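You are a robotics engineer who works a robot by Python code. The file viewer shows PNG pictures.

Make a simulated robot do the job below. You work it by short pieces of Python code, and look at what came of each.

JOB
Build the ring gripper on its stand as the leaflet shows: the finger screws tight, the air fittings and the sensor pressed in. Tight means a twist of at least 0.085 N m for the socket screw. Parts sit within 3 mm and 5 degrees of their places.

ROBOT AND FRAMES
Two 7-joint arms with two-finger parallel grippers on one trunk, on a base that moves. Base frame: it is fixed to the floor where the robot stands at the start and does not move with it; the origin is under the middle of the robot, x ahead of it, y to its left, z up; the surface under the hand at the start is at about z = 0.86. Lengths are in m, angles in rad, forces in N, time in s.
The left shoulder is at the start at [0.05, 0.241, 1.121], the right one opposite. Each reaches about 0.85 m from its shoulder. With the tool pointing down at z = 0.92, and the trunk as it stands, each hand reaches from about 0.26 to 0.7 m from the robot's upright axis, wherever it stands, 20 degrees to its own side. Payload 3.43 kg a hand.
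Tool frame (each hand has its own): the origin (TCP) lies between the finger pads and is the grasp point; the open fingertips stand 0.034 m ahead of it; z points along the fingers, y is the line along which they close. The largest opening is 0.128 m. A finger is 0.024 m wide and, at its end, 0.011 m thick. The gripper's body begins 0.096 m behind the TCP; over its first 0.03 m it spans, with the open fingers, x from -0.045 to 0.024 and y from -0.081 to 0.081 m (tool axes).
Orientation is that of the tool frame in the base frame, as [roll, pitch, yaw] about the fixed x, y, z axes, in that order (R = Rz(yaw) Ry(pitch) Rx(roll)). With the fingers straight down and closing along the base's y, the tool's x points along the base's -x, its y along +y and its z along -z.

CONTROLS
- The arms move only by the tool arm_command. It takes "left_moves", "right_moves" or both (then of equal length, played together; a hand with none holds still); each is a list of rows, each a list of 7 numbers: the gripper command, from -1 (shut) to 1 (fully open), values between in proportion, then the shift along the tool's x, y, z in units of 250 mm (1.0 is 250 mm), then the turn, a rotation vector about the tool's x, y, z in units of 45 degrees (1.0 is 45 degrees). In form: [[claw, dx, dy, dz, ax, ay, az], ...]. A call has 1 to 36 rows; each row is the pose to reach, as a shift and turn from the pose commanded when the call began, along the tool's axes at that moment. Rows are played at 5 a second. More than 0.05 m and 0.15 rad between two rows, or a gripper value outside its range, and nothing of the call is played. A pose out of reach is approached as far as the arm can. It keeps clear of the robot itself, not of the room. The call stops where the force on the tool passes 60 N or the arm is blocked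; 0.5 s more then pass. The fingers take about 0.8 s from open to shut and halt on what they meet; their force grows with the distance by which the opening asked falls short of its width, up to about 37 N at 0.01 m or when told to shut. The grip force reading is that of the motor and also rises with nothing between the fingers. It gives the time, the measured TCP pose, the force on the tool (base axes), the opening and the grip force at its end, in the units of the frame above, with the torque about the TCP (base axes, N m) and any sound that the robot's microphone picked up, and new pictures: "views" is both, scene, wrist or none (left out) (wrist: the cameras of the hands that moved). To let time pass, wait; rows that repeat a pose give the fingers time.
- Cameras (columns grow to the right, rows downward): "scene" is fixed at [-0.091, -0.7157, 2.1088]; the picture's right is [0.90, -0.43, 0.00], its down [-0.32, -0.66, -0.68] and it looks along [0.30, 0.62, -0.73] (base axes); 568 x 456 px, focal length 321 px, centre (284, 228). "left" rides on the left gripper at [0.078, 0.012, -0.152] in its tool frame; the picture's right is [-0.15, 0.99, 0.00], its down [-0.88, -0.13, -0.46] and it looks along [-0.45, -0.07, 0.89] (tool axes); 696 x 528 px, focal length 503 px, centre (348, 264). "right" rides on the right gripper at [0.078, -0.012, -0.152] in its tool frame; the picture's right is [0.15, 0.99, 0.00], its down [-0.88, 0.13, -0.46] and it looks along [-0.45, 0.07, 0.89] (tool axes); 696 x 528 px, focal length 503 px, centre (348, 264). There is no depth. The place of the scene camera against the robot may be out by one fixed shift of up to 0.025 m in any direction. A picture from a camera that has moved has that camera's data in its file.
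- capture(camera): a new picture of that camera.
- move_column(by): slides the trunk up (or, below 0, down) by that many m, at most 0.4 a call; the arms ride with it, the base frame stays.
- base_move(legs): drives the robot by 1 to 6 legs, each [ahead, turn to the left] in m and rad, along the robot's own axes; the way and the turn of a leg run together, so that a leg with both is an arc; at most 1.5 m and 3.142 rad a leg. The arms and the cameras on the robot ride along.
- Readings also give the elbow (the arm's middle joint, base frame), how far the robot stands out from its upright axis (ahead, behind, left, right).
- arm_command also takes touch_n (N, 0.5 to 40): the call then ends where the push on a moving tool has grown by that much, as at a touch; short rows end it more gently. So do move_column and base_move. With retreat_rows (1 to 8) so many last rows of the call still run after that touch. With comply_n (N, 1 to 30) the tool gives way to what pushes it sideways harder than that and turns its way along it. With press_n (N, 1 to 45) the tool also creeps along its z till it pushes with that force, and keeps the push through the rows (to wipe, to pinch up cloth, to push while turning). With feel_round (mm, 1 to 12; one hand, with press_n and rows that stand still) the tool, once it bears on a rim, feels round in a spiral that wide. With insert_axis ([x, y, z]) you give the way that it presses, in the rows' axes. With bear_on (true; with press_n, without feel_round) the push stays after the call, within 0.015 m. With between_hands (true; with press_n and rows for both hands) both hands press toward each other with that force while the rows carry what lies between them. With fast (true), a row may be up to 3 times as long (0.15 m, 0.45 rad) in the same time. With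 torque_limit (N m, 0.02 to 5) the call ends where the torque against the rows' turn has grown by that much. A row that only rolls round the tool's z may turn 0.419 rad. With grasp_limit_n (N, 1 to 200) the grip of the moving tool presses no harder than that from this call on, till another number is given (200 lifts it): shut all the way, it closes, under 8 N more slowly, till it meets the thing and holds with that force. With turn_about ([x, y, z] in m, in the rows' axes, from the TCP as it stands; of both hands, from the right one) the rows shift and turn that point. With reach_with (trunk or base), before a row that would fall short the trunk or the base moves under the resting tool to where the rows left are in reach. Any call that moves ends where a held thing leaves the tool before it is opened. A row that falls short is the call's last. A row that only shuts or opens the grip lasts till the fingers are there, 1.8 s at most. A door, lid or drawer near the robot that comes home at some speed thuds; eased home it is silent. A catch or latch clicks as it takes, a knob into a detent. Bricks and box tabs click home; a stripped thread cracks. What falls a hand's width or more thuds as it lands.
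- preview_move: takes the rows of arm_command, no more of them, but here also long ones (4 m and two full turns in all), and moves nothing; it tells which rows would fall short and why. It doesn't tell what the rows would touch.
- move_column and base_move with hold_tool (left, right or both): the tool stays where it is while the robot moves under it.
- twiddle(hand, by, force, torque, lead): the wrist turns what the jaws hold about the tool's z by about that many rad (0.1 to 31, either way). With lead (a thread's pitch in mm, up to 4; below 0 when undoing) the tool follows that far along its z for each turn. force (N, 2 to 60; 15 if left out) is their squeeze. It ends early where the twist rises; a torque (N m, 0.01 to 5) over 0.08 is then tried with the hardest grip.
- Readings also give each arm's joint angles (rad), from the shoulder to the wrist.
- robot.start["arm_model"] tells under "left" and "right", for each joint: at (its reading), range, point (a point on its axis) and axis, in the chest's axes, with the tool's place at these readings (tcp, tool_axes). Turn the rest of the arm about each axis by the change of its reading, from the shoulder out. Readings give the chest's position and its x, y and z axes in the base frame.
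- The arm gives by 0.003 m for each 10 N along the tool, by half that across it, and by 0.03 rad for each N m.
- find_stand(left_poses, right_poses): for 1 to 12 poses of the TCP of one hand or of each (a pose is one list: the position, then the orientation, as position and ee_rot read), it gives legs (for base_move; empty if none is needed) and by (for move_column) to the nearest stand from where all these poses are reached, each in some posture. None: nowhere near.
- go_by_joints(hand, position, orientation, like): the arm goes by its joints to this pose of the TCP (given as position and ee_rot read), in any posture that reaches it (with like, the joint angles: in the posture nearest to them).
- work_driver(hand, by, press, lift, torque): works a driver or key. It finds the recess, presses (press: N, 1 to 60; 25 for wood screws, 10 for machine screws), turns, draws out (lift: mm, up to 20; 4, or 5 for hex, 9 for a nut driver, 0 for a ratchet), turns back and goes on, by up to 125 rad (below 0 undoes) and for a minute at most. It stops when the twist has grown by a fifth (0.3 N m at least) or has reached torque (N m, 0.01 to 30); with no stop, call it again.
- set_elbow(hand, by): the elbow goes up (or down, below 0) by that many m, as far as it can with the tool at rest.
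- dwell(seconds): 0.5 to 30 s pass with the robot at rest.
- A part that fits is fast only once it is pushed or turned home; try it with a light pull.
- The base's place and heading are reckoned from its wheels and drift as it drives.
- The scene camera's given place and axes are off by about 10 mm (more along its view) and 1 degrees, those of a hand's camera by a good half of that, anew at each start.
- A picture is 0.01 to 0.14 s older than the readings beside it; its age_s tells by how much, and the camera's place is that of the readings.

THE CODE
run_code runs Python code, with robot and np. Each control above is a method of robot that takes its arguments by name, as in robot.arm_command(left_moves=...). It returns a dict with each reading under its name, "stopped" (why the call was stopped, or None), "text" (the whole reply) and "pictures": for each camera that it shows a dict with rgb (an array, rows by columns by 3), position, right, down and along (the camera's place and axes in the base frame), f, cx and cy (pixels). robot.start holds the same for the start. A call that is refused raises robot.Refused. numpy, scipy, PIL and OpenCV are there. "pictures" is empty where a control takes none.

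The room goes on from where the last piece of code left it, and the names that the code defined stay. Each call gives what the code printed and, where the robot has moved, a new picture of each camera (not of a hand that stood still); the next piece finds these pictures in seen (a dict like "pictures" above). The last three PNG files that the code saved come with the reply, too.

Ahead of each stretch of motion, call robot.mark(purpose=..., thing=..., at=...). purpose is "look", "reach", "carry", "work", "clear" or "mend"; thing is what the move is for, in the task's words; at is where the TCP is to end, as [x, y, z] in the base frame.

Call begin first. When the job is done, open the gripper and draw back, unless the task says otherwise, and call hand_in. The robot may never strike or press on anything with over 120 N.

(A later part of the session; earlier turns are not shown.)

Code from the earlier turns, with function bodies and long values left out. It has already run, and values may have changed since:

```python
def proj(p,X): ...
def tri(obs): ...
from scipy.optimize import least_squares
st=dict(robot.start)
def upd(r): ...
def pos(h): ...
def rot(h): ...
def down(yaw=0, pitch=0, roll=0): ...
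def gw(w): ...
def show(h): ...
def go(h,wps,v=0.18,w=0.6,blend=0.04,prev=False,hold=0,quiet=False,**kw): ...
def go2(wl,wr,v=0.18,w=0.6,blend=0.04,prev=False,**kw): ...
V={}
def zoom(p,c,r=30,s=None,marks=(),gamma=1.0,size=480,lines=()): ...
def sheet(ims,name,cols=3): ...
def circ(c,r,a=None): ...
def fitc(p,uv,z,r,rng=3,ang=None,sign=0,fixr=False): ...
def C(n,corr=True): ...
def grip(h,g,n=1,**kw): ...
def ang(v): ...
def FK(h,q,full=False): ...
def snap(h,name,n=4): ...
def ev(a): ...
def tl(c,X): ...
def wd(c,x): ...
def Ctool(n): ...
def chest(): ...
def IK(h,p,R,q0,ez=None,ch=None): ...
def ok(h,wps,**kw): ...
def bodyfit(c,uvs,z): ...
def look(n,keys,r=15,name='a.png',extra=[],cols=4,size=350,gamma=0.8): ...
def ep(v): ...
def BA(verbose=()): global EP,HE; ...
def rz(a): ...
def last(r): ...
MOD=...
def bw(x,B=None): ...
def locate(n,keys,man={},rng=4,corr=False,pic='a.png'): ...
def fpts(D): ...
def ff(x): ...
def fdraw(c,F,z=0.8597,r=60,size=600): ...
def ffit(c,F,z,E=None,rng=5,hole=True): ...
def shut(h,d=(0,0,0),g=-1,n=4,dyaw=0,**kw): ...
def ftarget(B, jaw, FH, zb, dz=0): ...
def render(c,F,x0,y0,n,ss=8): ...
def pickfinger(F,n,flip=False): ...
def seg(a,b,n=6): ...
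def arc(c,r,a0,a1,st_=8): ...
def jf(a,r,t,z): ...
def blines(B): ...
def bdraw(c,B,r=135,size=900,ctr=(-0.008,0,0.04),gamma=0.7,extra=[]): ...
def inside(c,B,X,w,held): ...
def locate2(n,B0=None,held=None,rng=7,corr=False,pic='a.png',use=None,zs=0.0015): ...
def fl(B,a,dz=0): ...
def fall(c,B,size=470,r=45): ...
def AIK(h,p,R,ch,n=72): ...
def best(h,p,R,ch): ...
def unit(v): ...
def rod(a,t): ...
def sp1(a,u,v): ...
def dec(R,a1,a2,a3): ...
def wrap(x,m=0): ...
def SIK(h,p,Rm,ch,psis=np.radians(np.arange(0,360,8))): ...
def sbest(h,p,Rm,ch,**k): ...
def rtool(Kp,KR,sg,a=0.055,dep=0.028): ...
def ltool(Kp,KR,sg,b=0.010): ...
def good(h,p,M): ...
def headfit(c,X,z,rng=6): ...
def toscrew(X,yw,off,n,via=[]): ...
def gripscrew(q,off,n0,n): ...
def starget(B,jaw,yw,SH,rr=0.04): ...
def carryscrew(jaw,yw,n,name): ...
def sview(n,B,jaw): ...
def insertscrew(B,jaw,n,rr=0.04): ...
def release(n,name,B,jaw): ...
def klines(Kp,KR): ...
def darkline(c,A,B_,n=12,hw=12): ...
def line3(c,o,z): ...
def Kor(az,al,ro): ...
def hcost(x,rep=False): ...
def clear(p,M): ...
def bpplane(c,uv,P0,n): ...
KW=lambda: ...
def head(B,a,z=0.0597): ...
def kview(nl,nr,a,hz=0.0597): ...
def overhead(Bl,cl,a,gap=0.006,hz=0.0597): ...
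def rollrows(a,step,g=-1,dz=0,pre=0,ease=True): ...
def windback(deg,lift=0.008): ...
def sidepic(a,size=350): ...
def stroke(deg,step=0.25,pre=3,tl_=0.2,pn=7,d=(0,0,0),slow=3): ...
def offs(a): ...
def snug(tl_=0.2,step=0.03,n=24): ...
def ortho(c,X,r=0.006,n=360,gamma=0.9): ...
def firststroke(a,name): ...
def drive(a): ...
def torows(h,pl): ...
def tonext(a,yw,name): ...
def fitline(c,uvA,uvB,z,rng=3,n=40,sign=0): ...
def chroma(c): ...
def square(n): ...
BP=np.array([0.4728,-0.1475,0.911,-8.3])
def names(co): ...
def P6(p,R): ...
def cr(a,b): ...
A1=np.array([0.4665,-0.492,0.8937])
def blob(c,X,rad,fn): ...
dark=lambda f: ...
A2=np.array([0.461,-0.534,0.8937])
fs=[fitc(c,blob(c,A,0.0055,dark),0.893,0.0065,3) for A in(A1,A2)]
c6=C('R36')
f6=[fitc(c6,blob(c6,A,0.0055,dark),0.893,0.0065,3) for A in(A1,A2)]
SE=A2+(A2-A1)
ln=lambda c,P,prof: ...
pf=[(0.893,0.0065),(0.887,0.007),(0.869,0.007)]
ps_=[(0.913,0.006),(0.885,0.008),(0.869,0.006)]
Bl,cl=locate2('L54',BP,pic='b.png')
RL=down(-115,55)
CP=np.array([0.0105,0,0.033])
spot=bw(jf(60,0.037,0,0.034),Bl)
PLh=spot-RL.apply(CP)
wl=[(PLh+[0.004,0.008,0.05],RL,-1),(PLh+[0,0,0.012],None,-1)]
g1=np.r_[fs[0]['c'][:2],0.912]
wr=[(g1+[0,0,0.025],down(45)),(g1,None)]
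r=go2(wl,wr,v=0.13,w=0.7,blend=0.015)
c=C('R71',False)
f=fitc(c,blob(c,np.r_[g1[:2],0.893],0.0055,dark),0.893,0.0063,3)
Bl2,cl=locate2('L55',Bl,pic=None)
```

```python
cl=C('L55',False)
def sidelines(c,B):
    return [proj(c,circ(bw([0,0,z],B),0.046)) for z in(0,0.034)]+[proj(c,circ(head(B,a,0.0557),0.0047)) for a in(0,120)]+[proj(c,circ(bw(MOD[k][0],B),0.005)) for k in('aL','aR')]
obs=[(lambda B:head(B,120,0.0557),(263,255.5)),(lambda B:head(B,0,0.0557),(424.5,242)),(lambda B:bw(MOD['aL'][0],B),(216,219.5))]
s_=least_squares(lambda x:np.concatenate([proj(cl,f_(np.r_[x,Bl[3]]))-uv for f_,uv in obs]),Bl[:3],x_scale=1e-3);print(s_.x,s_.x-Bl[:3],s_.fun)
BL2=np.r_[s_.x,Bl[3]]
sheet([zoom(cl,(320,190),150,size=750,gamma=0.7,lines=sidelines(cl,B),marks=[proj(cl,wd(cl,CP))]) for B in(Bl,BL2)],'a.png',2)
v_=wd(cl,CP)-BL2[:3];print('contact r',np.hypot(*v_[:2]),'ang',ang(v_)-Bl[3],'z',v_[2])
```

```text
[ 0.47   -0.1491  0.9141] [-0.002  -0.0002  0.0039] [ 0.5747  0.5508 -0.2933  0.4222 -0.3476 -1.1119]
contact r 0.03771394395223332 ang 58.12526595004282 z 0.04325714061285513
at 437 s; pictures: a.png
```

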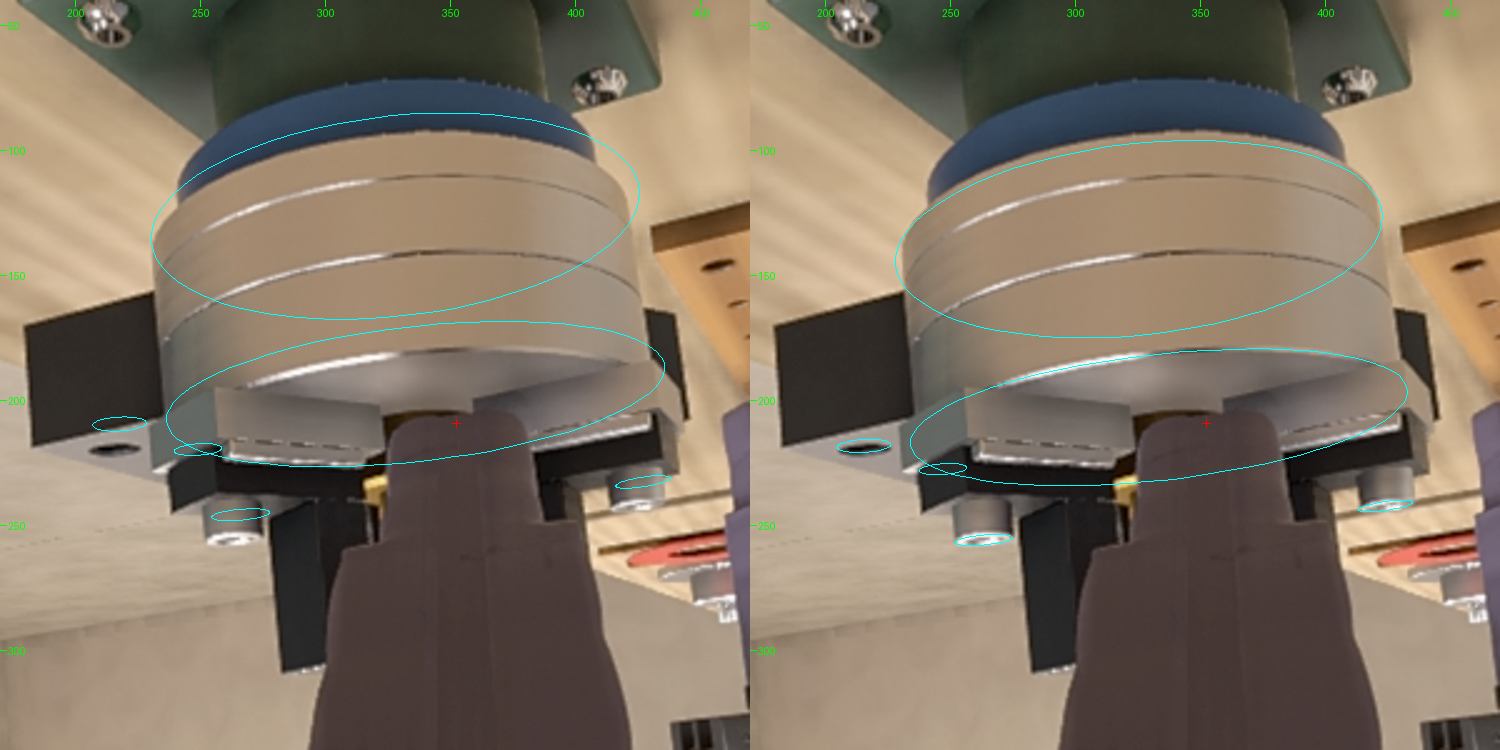

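```python
r=shut('right',d=rot('right').apply([-0.0004,0.0002,0]))
assert 0.010<st['right_gripper_width']<0.015
snap('right','R72');ZP=pos('right')[2]
hL=bw(MOD['aL'][0],BP)
robot.mark(purpose='carry',thing='first air fitting',at=list(hL+[0,0,0.044]))
p1=pos('right')
wr=[(p1+[0,0,0.04],None),(np.array([0.415,-0.24,1.03]),None),(hL+[0,0,0.088],None),(hL+[0,0,0.068],down(45))]
assert ok('right',wr,v=0.16,blend=0.02)
r=go('right',[(p1+[0,0,0.016],None)],v=0.04)
r=go('right',wr,v=0.16,blend=0.02);last(r);show('left')
snap('right','R73');snap('left','L56')
HF=(np.array([-0.008,-0.008,0.017]),np.array([0.008,0.008,0.056]))
Br,c=locate2('R73',BP,held=HF,pic=None);cl=C('L56',False)
sheet([bdraw(c,Br,120,700),zoom(cl,(215,250),70,size=700,gamma=0.6).rotate(180)],'a.png',2)
```

```text
right t 438.7 p [ 0.4666 -0.4895  0.9131] ypr [44.95  0.11  0.03] F [0.1, -0.1, 0.4] T [0.0, -0.02, 0.06] w 0.0123 gf 37.2 q [-0.401, 1.356, 0.723, 1.815, 1.449, -1.916, -0.548] stop None
16 every row is in reach
right t 440.0 p [ 0.4648 -0.4907  0.9287] ypr [44.95  0.11  0.03] F [0.1, 0.5, 0.1] T [0.0, -0.01, -0.02] w 0.0123 gf 37.2 q [-0.382, 1.374, 0.742, 1.808, 1.47, -1.95, -0.545] stop None
right t 443.6 p [ 0.4193 -0.1237  1.0073] ypr [44.84  0.23  0.03] F [0.3, -0.2, 0.2] T [-0.01, 0.0, 0.01] w 0.0123 gf 37.1 q [-0.569, 2.435, 0.965, 2.176, 2.248, -1.316, 0.494] stop None
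right joints allow a turn about the tool's z of: [2.618, -3.665]
left t 443.6 p [ 0.5031 -0.1013  0.9851] ypr [-115.08   54.89   -0.09] F [0.1, 0.1, -0.6] T [0.0, 0.0, -0.03] w 0.0 gf 28.3 q [1.401, 0.105, -1.246, 1.225, 2.14, -1.316, -1.086] stop None
R73 body [ 0.4719 -0.1447  0.912  -8.2706] n 127 med 0.21
at 444 s; pictures: scene, right, a.png
```

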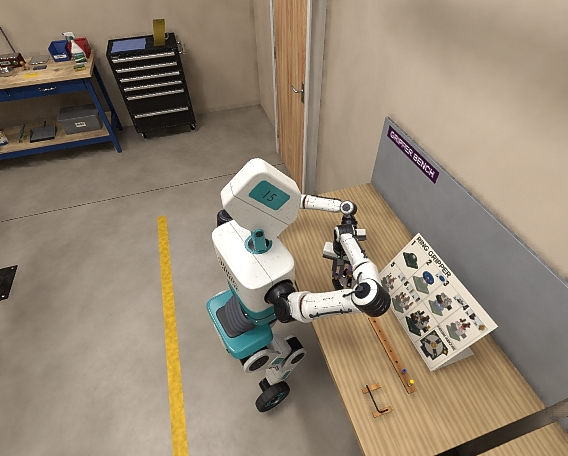

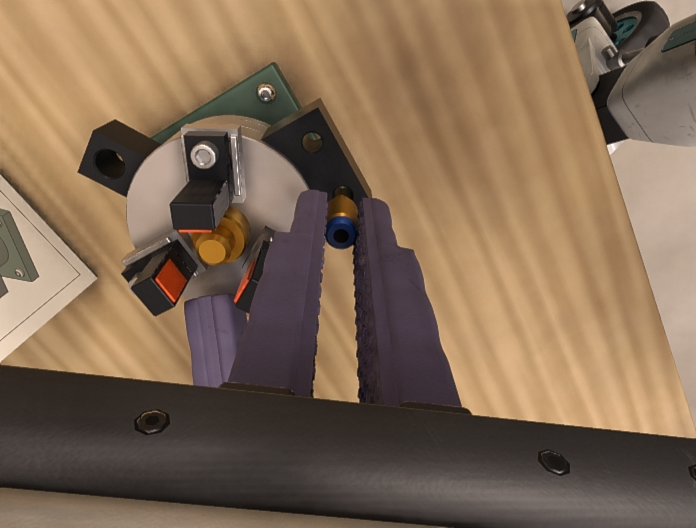

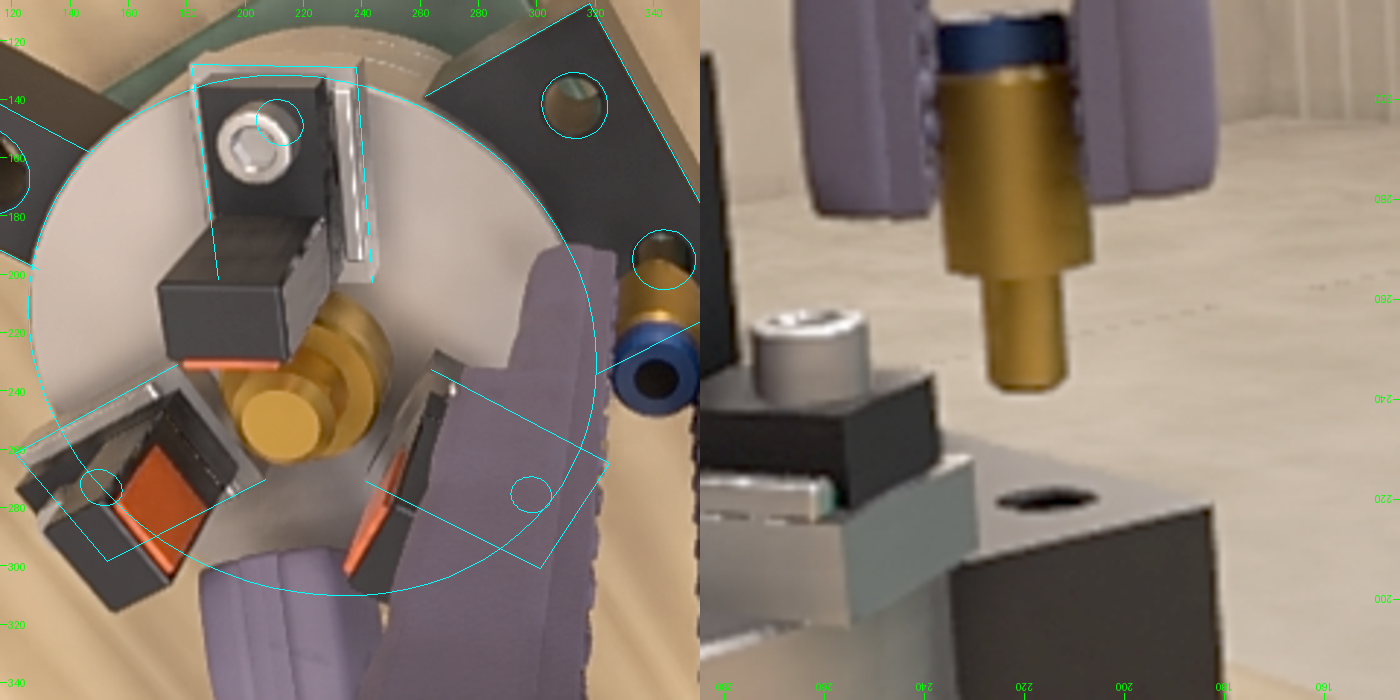

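```python
robot.mark(purpose='work',thing='gripper body, held down for the pressing',at=list(pos('left')-[0,0,0.009]))
r=go('left',[(pos('left')-[0.0005,0,0.014],None)],v=0.012,touch_n=3);last(r)
assert r['stopped']
ax=list(map(float,rot('left').inv().apply([0,0,-1])))
r=upd(robot.arm_command(left_moves=[[-1,0,0,0,0,0,0]]*5,press_n=12,insert_axis=ax,bear_on=True));show('left');last(r)
snap('right','R74');snap('left','L57')
Br,c=locate2('R74',Br,held=HF,pic=None);cl=C('L57',False)
zt=pos('right')[2]-0.0165
f=fitc(c,blob(c,wd(c,[0,0,0.018]),0.004,dark),zt,0.0029,2);print(f['r'],tl(c,f['c']),'hole',tl(c,bw(MOD['aL'][0],Br)))
sheet([zoom(c,(342,215),45,size=700,gamma=0.6,lines=[f['line'],proj(c,circ(bw(MOD['aL'][0],Br),0.005)),proj(c,circ(f['c']-[0,0,0.024],0.007)),proj(c,circ(np.r_[f['c'][:2],Br[2]+0.029],0.004))]),zoom(cl,(215,250),70,size=700,gamma=0.6).rotate(180)],'a.png',2)
```

```text
left t 445.4 p [ 0.5017 -0.1027  0.9764] ypr [-114.85   55.06   -0.09] F [0.9, -0.3, 0.0] T [0.01, 0.02, 0.01] w 0.0 gf 28.2 q [1.386, 0.108, -1.246, 1.232, 2.131, -1.311, -1.091] stop stopped in row 6 (left hand): the force on the tool changed by as much as was asked; the commanded pose now lies on the row's line, as far along as the tool got
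left joints allow a turn about the tool's z of: [1.92, -4.363]
stopped in row 6 (left hand): the force on the tool changed by as much as was asked; the commanded pose now lies on the row's line, as far along as the tool got
left t 446.5 p [ 0.5014 -0.1031  0.9761] ypr [-115.48   55.81    0.44] F [0.4, -0.2, 11.4] T [-0.23, 0.11, 0.02] w 0.0 gf 28.6 q [1.374, 0.11, -1.239, 1.232, 2.133, -1.306, -1.103] stop None
left_mean force: [0.19, -0.07, 9.79]
right_mean force: [0.26, -0.08, -0.07]
left joints allow a turn about the tool's z of: [1.92, -4.363]
R74 body [ 0.4718 -0.1446  0.9118 -8.2986] n 126 med 0.27
0.0028838976315890366 [ 0.0013 -0.      0.0165] hole [-0.0003  0.001   0.0666]
at 447 s; pictures: scene, left, a.png
```

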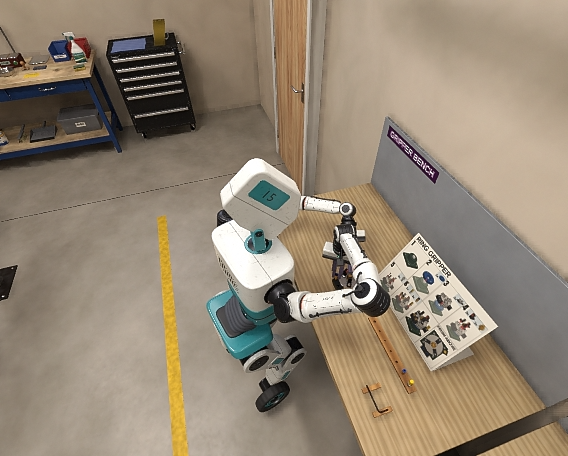

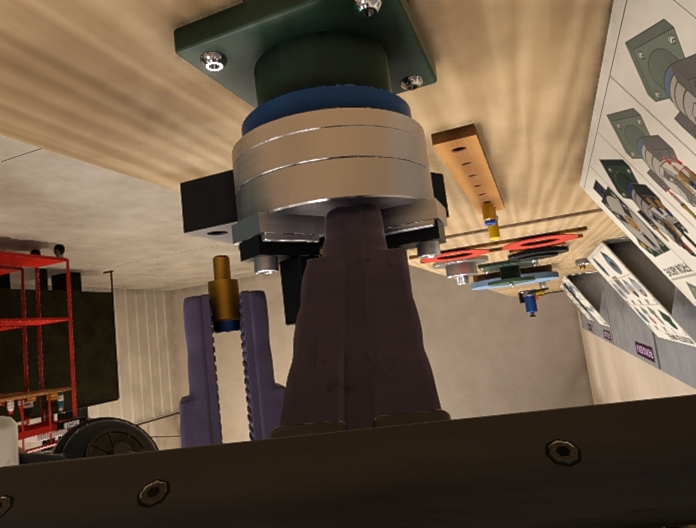

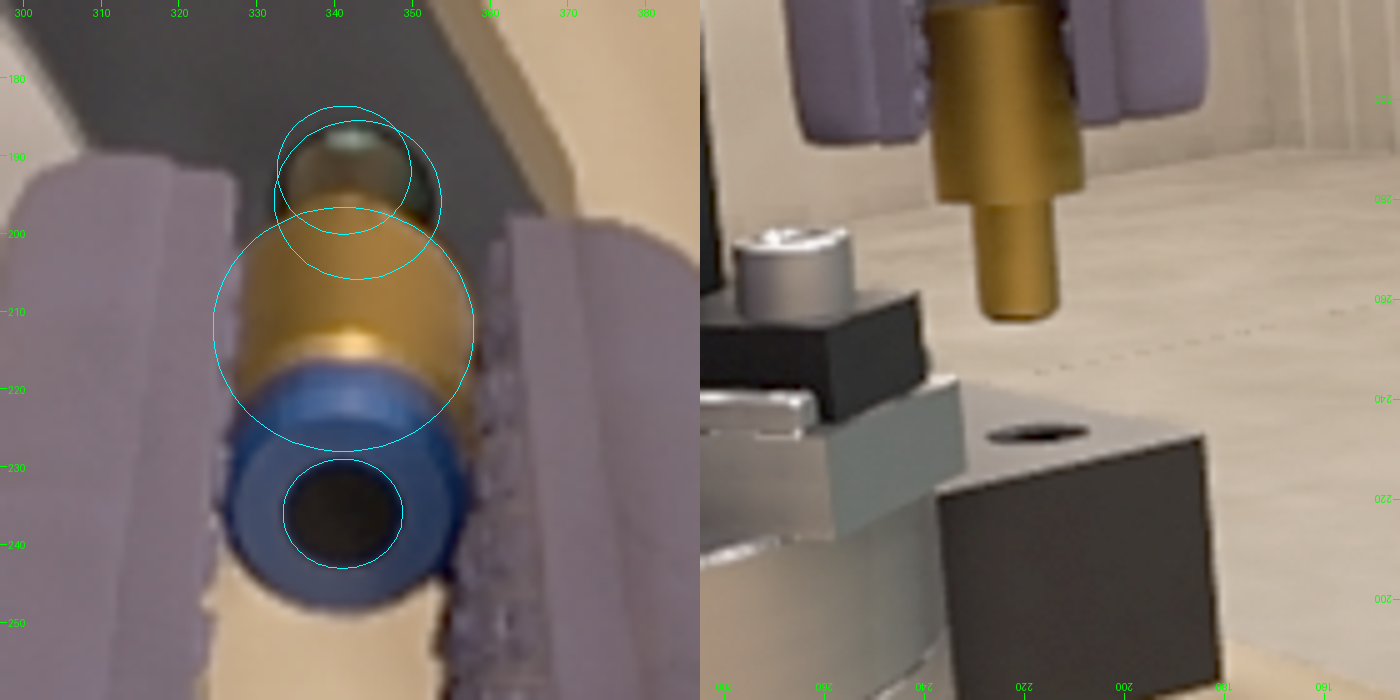

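```python
p1=pos('right')+rot('right').apply([0,0.001,0]);Z0=p1[2]
robot.mark(purpose='work',thing='first air fitting, pressed in',at=list(p1-[0,0,0.022]))
r=go('right',[(p1-[0,0,0.004],None),(p1-[0,0,0.0245],None)],v=0.018,blend=0.001,touch_n=4);last(r);show('left');print('went',Z0-pos('right')[2])
def two(nr,nl,uv=(215,260)):
    snap('right',nr);snap('left',nl)
    sheet([zoom(V[nr],(335,215),70,size=700,gamma=0.6),zoom(V[nl],uv,70,size=700,gamma=0.6).rotate(180)],'a.png',2)
two('R75','L58')
```

```text
right t 448.5 p [ 0.4191 -0.1241  0.9852] ypr [44.9   0.29 -0.02] F [0.6, -0.6, 3.4] T [-0.04, -0.03, -0.01] w 0.0123 gf 36.6 q [-0.649, 2.419, 0.991, 2.213, 2.168, -1.293, 0.55] stop None
right joints allow a turn about the tool's z of: [2.618, -3.665]
left t 448.5 p [ 0.5014 -0.103   0.9761] ypr [-115.48   55.81    0.44] F [0.3, -0.6, 10.7] T [-0.19, 0.08, -0.02] w 0.0 gf 28.6 q [1.374, 0.11, -1.241, 1.232, 2.131, -1.306, -1.103] stop None
went 0.022201592645749613
at 449 s; pictures: scene, right, a.png
```

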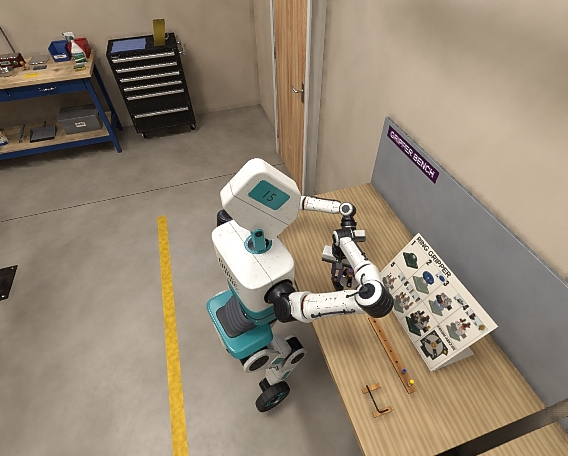

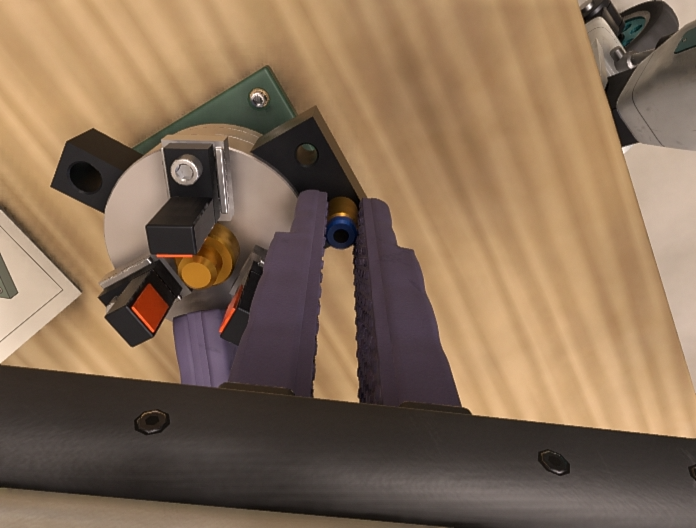

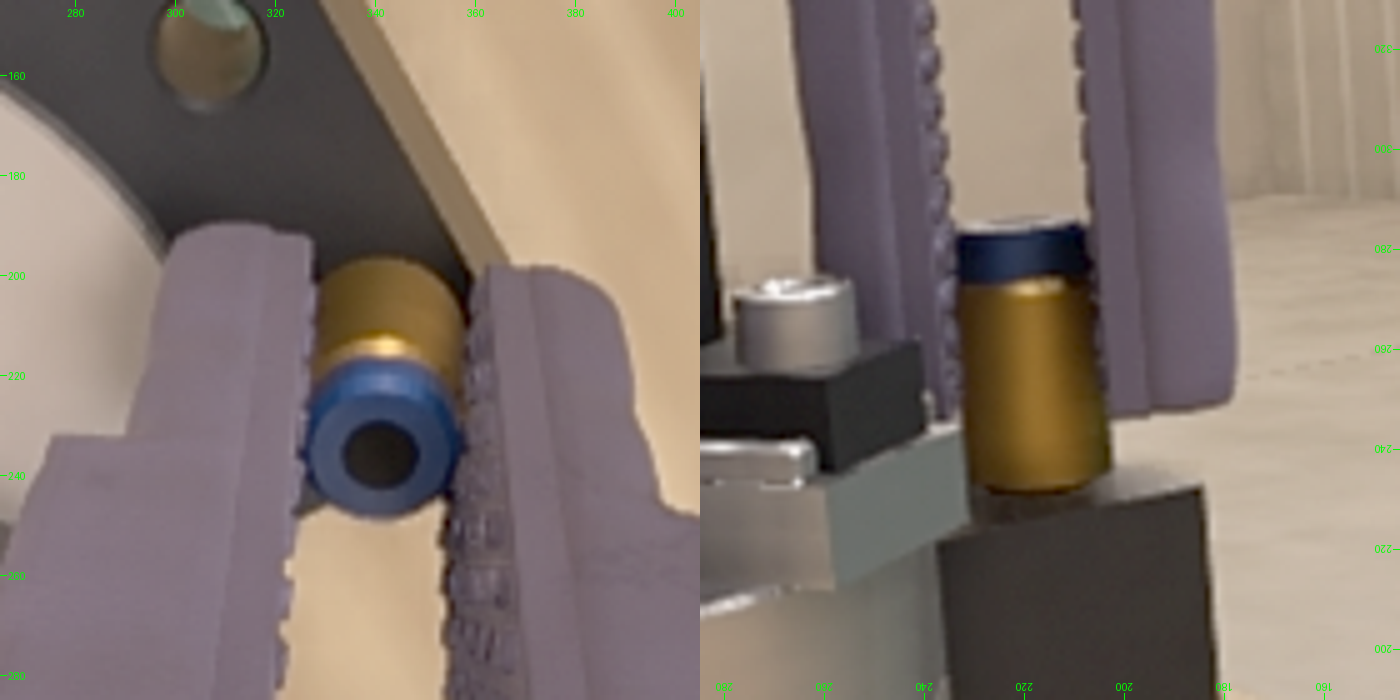

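```python
r=upd(robot.arm_command(right_moves=[[-1,0,0,0,0,0,0]]*7,press_n=20));show('right');show('left');last(r)
two('R76','L59')
```

```text
right t 450.3 p [ 0.4179 -0.1233  0.9836] ypr [44.95  0.69 -0.32] F [1.2, -1.5, 17.7] T [-0.07, -0.01, 0.02] w 0.0123 gf 37.6 q [-0.651, 2.419, 0.986, 2.217, 2.157, -1.285, 0.552] stop None
left t 450.3 p [ 0.5023 -0.1023  0.9766] ypr [-115.54   55.86    0.72] F [0.1, 0.1, 12.8] T [-0.25, 0.17, -0.01] w 0.0 gf 29.5 q [1.372, 0.11, -1.239, 1.232, 2.131, -1.306, -1.103] stop None
left_mean force: [-0.09, 0.08, 12.03]
right_mean force: [0.38, -2.39, 17.41]
right joints allow a turn about the tool's z of: [2.443, -3.665]
heard: snap
at 450 s; pictures: scene, a.png
```

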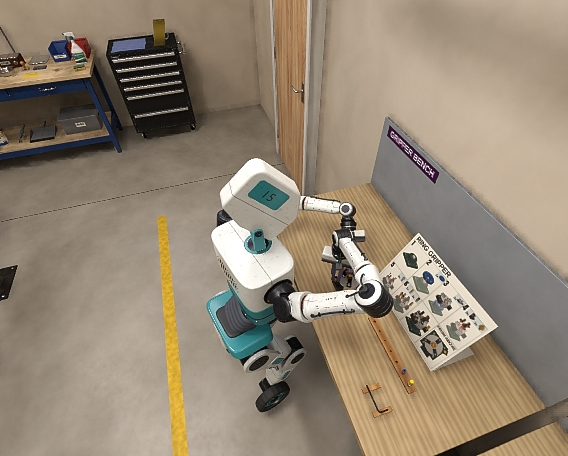

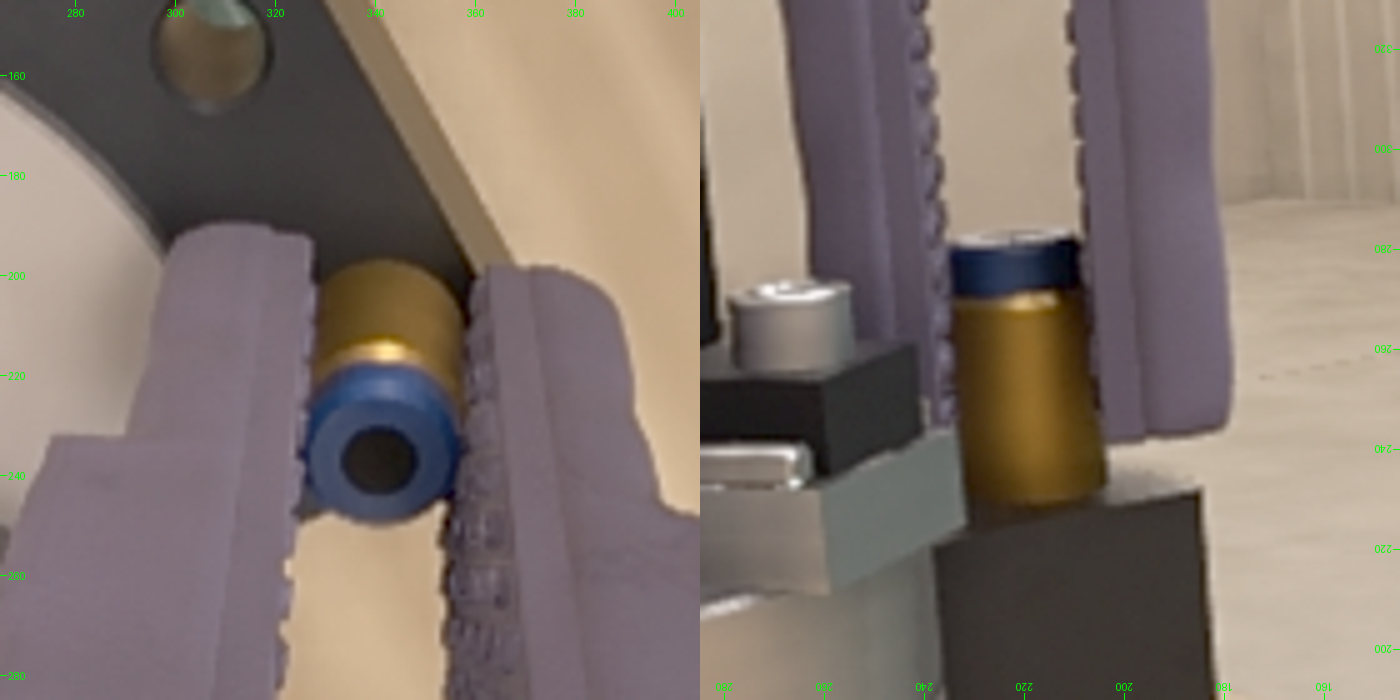

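```python
def pull(target=-3.0):
    for i in range(3):
        fz=st['right_ft_force'][2] if i==0 else st['right_mean force'][2]
        if i and fz<target+0.8: break
        dz=(fz-target)*(0.00022 if i==0 else 0.00028)
        r=upd(robot.arm_command(right_moves=[[-1,0,0,-dz*f/0.25,0,0,0] for f in ((0.5,1,1,1) if i==0 else (1,1,1))]));show('right');last(r)
    return r
zs=pos('right')[2];r=pull();print('rose',pos('right')[2]-zs);two('R77','L60')
```

```text
right t 451.2 p [ 0.4181 -0.1234  0.9838] ypr [44.84  0.57 -0.09] F [1.4, 0.6, 6.0] T [0.04, -0.03, 0.02] w 0.0123 gf 36.7 q [-0.649, 2.417, 0.984, 2.217, 2.161, -1.285, 0.548] stop None
left_mean force: [-0.61, 0.03, 12.47]
right_mean force: [2.42, 0.72, 6.5]
right joints allow a turn about the tool's z of: [2.618, -3.665]
right t 451.9 p [ 0.4182 -0.1235  0.9838] ypr [44.84  0.57 -0.09] F [2.2, 0.8, 1.9] T [0.06, -0.13, -0.03] w 0.0123 gf 36.8 q [-0.649, 2.417, 0.984, 2.217, 2.162, -1.285, 0.548] stop None
left_mean force: [-0.26, -0.17, 12.46]
right_mean force: [2.07, 1.66, 1.05]
right joints allow a turn about the tool's z of: [2.618, -3.665]
right t 452.6 p [ 0.4182 -0.1235  0.9838] ypr [44.84  0.57 -0.09] F [1.4, 0.4, -1.4] T [0.11, -0.14, 0.02] w 0.0123 gf 37.0 q [-0.648, 2.417, 0.984, 2.217, 2.162, -1.285, 0.548] stop None
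left_mean force: [0.07, 0.19, 12.49]
right_mean force: [2.48, 1.81, -1.0]
right joints allow a turn about the tool's z of: [2.618, -3.665]
rose 0.00019999999999997797
at 453 s; pictures: scene, a.png
```

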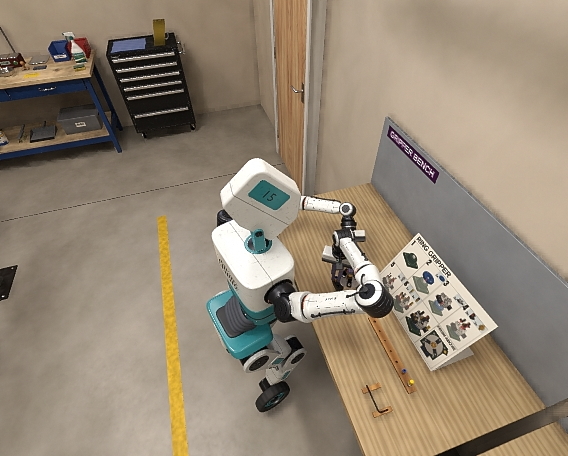

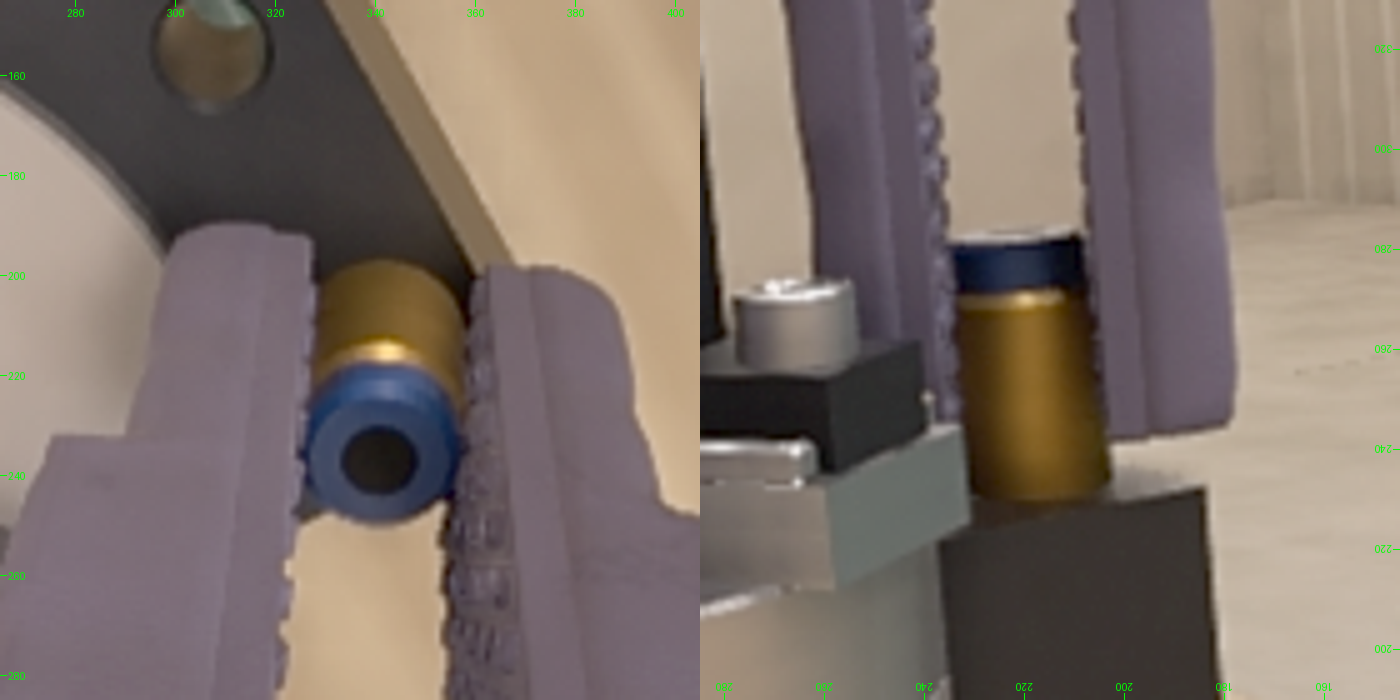

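```python
r=upd(robot.arm_command(right_moves=[[-1,0,0,-0.0014/0.25,0,0,0]]*3));show('right');last(r);print('rose',pos('right')[2]-zs);two('R78','L61')
```

```text
right t 453.3 p [ 0.4183 -0.1234  0.9839] ypr [44.95  0.46  0.03] F [1.6, -0.6, -7.6] T [0.07, -0.1, 0.0] w 0.0123 gf 37.2 q [-0.649, 2.419, 0.984, 2.215, 2.164, -1.286, 0.548] stop None
left_mean force: [-0.56, 0.3, 12.63]
right_mean force: [2.32, 0.57, -6.1]
right joints allow a turn about the tool's z of: [2.618, -3.665]
rose 0.00029999999999996696
at 453 s; pictures: scene, a.png
```

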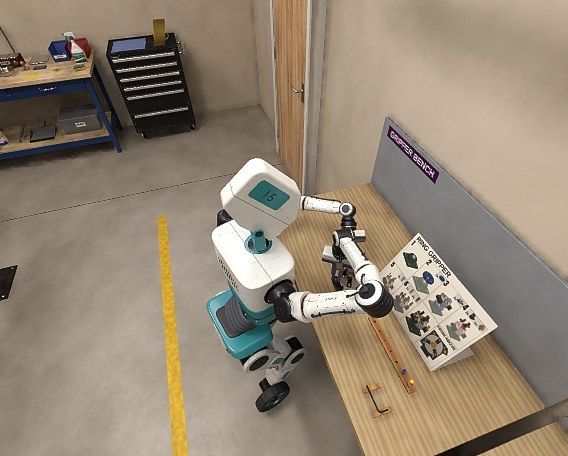

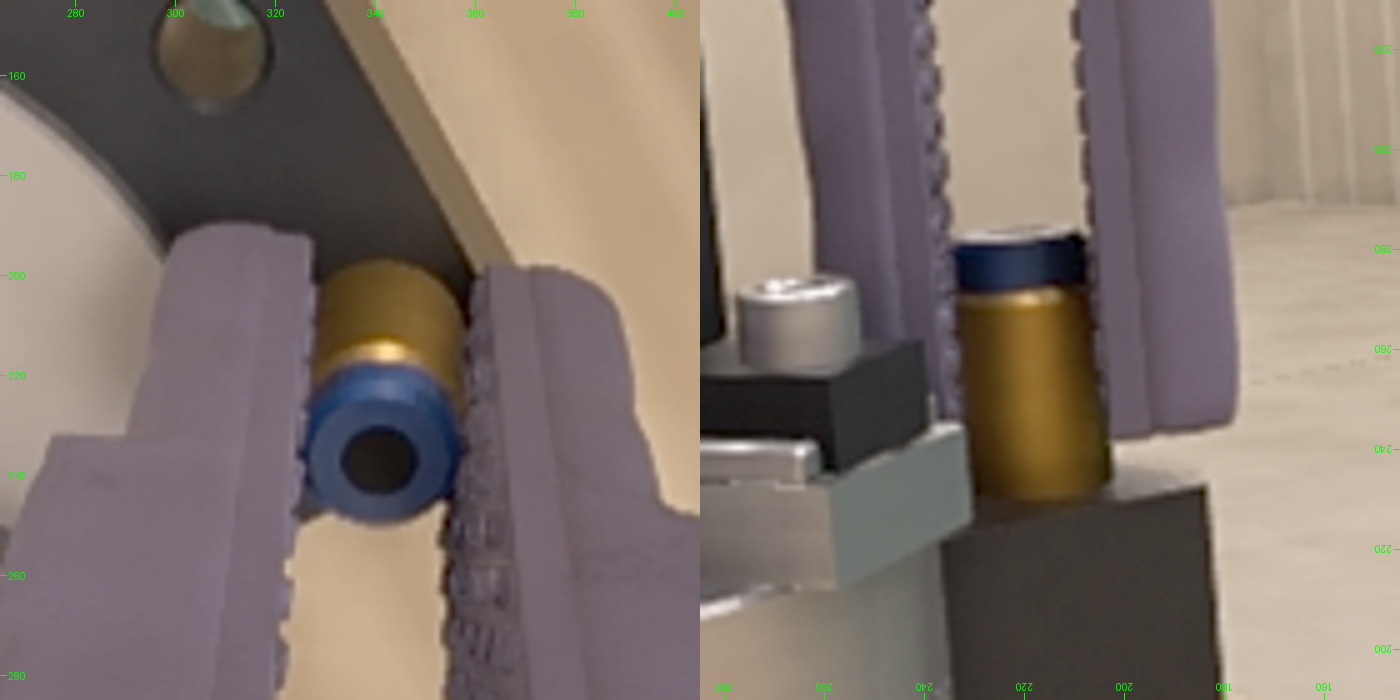

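```python
c=C('R71',False);f2=fitc(c,blob(c,np.array([0.461,-0.533,0.893]),0.0055,dark),0.893,0.0029,2);print(f2['c'],f2['r'])
g2=np.r_[(f2['c'][:2]+fs[1]['c'][:2])/2,0.915]
p1=pos('right')
wr=[(p1+[0,0,0.05],down(45),gw(0.018)),(np.array([0.415,-0.23,1.03]),down(62),gw(0.022)),(g2+[0,0.01,0.055],down(112),gw(0.028)),(g2+[0,0,0.03],None),(g2,None)]
assert ok('right',wr,v=0.16,blend=0.015)
robot.mark(purpose='clear',thing='first air fitting',at=list(p1+[0,0,0.05]))
r=grip('right',gw(0.018),1);last(r)
robot.mark(purpose='reach',thing='second air fitting',at=list(g2))
r=go('right',wr,v=0.16,blend=0.015);last(r);show('left')
snap('right','R79');snap('left','L62')
c=C('R79',False);f=fitc(c,blob(c,np.r_[g2[:2],0.893],0.0055,dark),0.893,0.0029,2);print(f['c'],f['r'],tl(c,f['c']))
sheet([zoom(c,f['uv'],70,size=600,gamma=0.8,lines=ln(c,f['c'],[(0.893,0.006),(0.888,0.007),(0.868,0.007)])),zoom(V['L62'],(215,260),70,size=600,gamma=0.6).rotate(180)],'a.png',2)
```

```text
[ 0.4616 -0.5328  0.893 ] 0.0029170403193760587
19 every row is in reach
right t 455.6 p [ 0.4211 -0.1238  0.9841] ypr [44.95  0.52 -0.09] F [-0.3, -0.7, -0.1] T [-0.01, 0.0, 0.02] w 0.0186 gf 0.2 q [-0.649, 2.419, 0.983, 2.213, 2.162, -1.285, 0.546] stop None
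left_mean force: [-0.09, -0.18, 12.53]
right_mean force: [0.52, -0.34, -0.54]
right joints allow a turn about the tool's z of: [2.618, -3.665]
right t 459.8 p [ 0.458  -0.5336  0.9178] ypr [111.76   0.06   0.21] F [-0.5, 0.6, 0.0] T [-0.01, 0.0, 0.01] w 0.0275 gf 0.0 q [-0.857, 1.389, 1.129, 1.705, 1.484, -1.852, -1.855] stop None
right joints allow a turn about the tool's z of: [4.712, -1.047]
left t 459.8 p [ 0.5025 -0.1032  0.9781] ypr [-115.48   55.92    0.55] F [-0.3, -0.4, 13.4] T [-0.24, 0.11, -0.01] w 0.0 gf 28.5 q [1.372, 0.11, -1.237, 1.232, 2.129, -1.306, -1.103] stop None
[ 0.4604 -0.532   0.893 ] 0.003830872586555629 [-0.0006 -0.0029  0.0248]
at 460 s; pictures: scene, right, a.png
```

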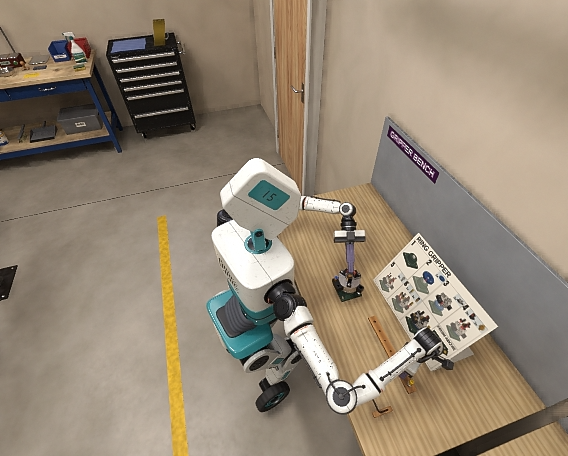

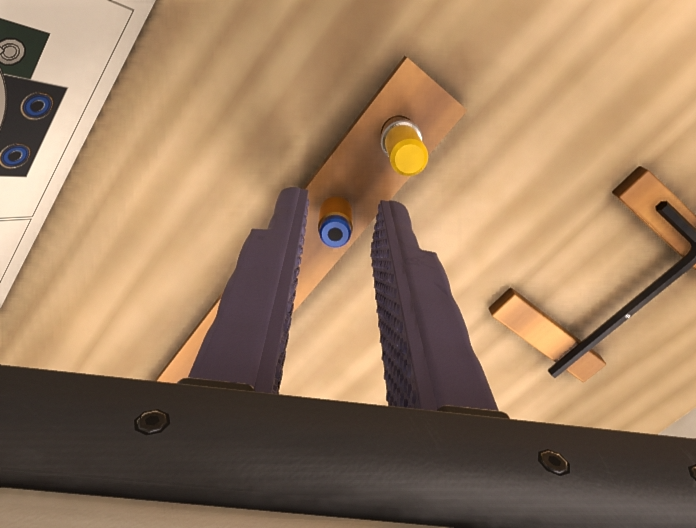

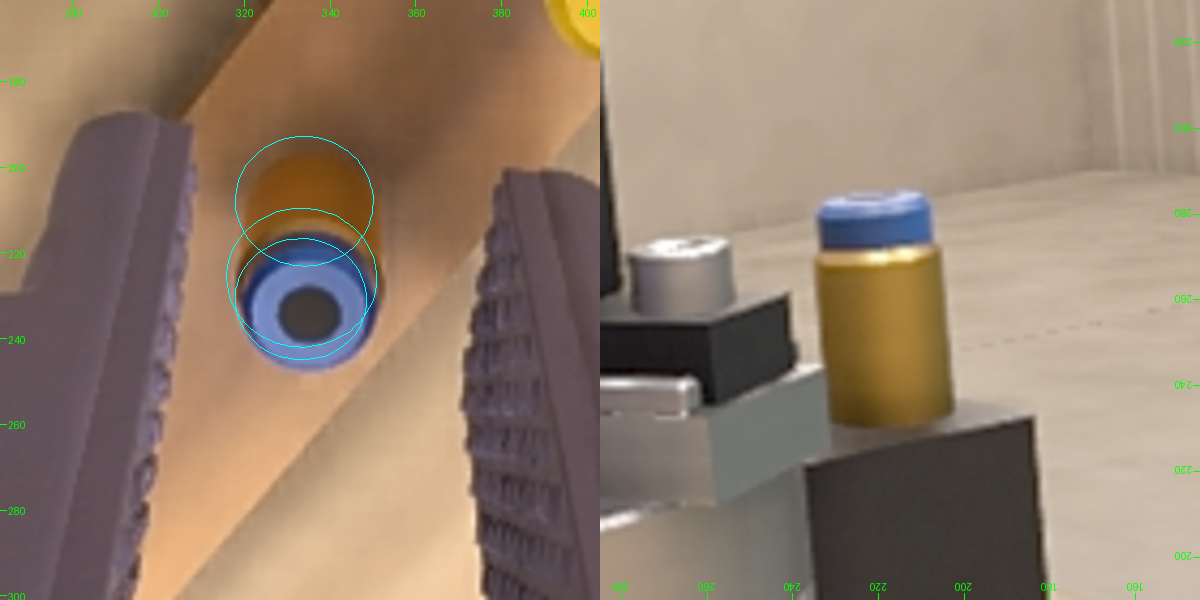

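```python
f=fitc(c,(335,234),0.894,0.0029,1.5);t_=tl(c,f['c']);print(f['r'],t_)
r=shut('right',d=rot('right').apply([t_[0],t_[1],0.0015]))
assert 0.010<st['right_gripper_width']<0.015
snap('right','R80')
hR=bw(MOD['aR'][0],Br)
robot.mark(purpose='carry',thing='second air fitting',at=list(hR+[0,0,0.046]))
p1=pos('right')
wr=[(p1+[0,0,0.045],None),(np.array([0.41,-0.24,1.03]),None),(hR+[0,0,0.088],None),(hR+[0,0,0.070],down(112))]
assert ok('right',wr,v=0.16,blend=0.02)
r=go('right',[(p1+[0,0,0.016],None)],v=0.04)
r=go('right',wr,v=0.16,blend=0.02);last(r);show('left')
snap('right','R81');snap('left','L63')
HF=(np.array([-0.008,-0.008,0.019]),np.array([0.008,0.008,0.059]))
Br,c=locate2('R81',Br,held=HF,pic=None);cl=C('L63',False)
sheet([bdraw(c,Br,130,700),zoom(cl,(235,275),70,size=700,gamma=0.6).rotate(180)],'a.png',2)
```

```text
0.002894240558473409 [-0.0015 -0.002   0.0238]
right t 461.3 p [ 0.4585 -0.5314  0.9161] ypr [111.76  -0.06   0.21] F [1.1, -0.3, 0.1] T [0.01, 0.0, 0.01] w 0.0125 gf 36.8 q [-0.857, 1.391, 1.122, 1.712, 1.485, -1.843, -1.845] stop None
17 every row is in reach
right t 462.5 p [ 0.459  -0.5332  0.9322] ypr [111.76   0.06   0.21] F [0.6, 0.4, -0.6] T [0.01, 0.02, 0.0] w 0.0125 gf 37.0 q [-0.834, 1.403, 1.147, 1.703, 1.494, -1.888, -1.845] stop None
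right t 466.1 p [ 0.4142 -0.1486  1.0105] ypr [112.1   -0.06  -0.09] F [-0.1, 0.3, -0.1] T [-0.01, 0.0, 0.01] w 0.0125 gf 37.2 q [-0.815, 2.255, 1.265, 2.217, 2.117, -1.539, -0.583] stop None
right joints allow a turn about the tool's z of: [3.84, -2.443]
left t 466.1 p [ 0.5025 -0.1032  0.9781] ypr [-115.48   55.92    0.55] F [0.3, -0.1, 12.2] T [-0.24, 0.12, 0.0] w 0.0 gf 29.0 q [1.372, 0.11, -1.237, 1.232, 2.131, -1.306, -1.103] stop None
R81 body [ 0.4722 -0.1456  0.91   -8.4948] n 91 med 0.24
at 466 s; pictures: scene, right, a.png
```

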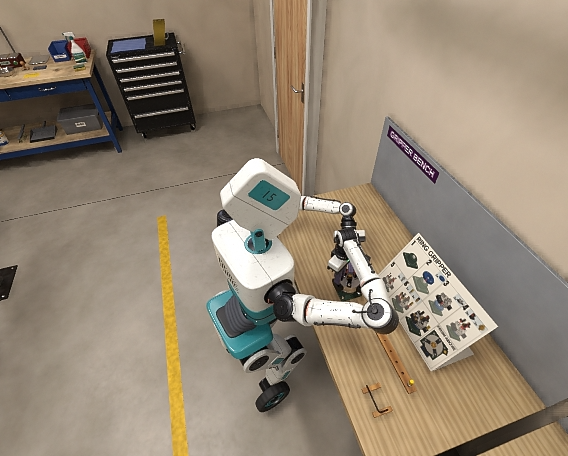

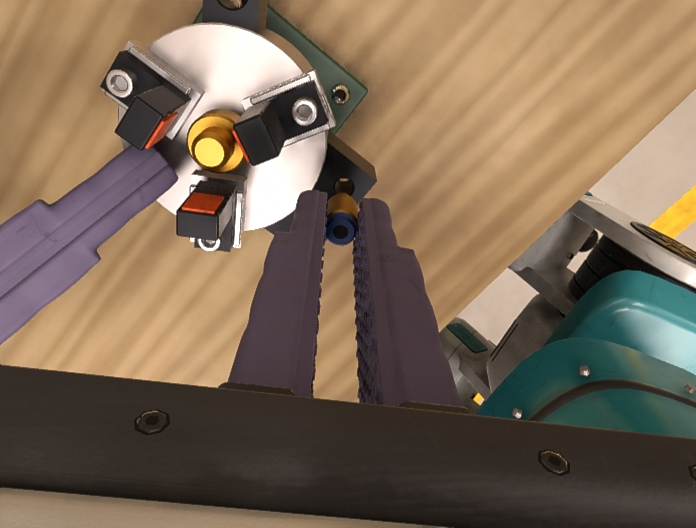

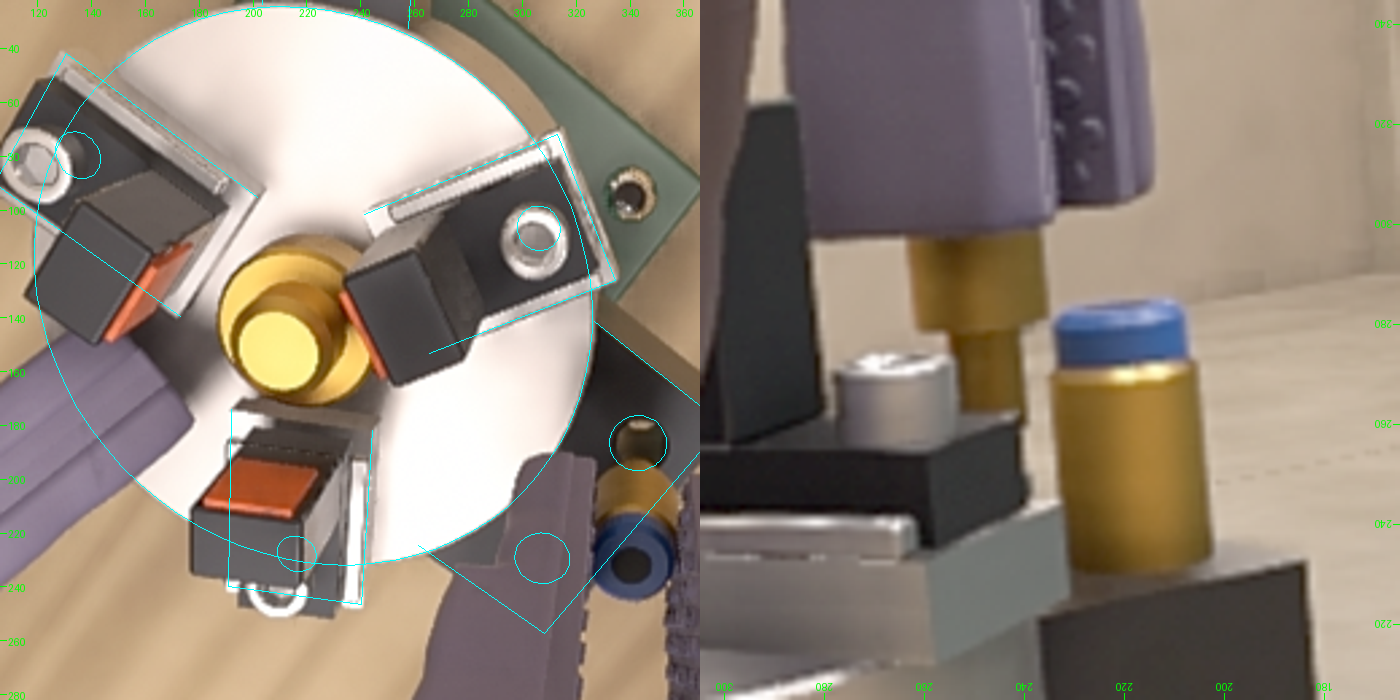

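```python
zt=pos('right')[2]-0.025
f=fitc(c,(340.5,232),zt,0.0029,1.5);hR=bw(MOD['aR'][0],Br);fh=fitc(c,proj(c,hR),hR[2],0.005,1.5,np.radians(np.arange(-170,30,8)) if False else None)
print(f['r'],tl(c,f['c']),'hole',tl(c,hR),tl(c,fh['c']),fh['r'],'aL',tl(c,bw(MOD['aL'][0],Br)))
obs=[(lambda B:head(B,120,0.0557),(266,271.5)),(lambda B:head(B,0,0.0557),(427.5,255)),(lambda B:bw(MOD['aL'][0],B)+[0,0,0.0245],(221,283.5))]
s_=least_squares(lambda x:np.concatenate([proj(cl,f_(np.r_[x,-8.3]))-uv for f_,uv in obs]),BL2[:3],x_scale=1e-3);print(s_.x,s_.fun);BL3=np.r_[s_.x,-8.3]
axl=np.array([bw(MOD['aR'][0],BL3)+[0,0,z] for z in(0,0.04)]);dd=np.r_[(f['c']-hR)[:2],0];print('offset',dd)
sheet([zoom(c,(342,212),45,size=700,gamma=0.6,lines=[f['line'],fh['line'],proj(c,circ(f['c']-[0,0,0.0245],0.007))]),zoom(cl,(235,275),70,size=700,gamma=0.6,lines=[proj(cl,axl),proj(cl,axl+dd)]).rotate(180)],'a.png',2)
```

```text
0.0029708027011013977 [-0.0008  0.0001  0.025 ] hole [0.0025 0.0006 0.0715] [0.0021 0.0015 0.0715] 0.004736702756460808 aL [-0.0216 -0.0137  0.0715]
[ 0.4703 -0.1505  0.9145] [-0.1157  0.629   0.1761  0.9503 -0.0586 -1.7633]
offset [-0.0008  0.0032  0.    ]
at 466 s; pictures: a.png
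```

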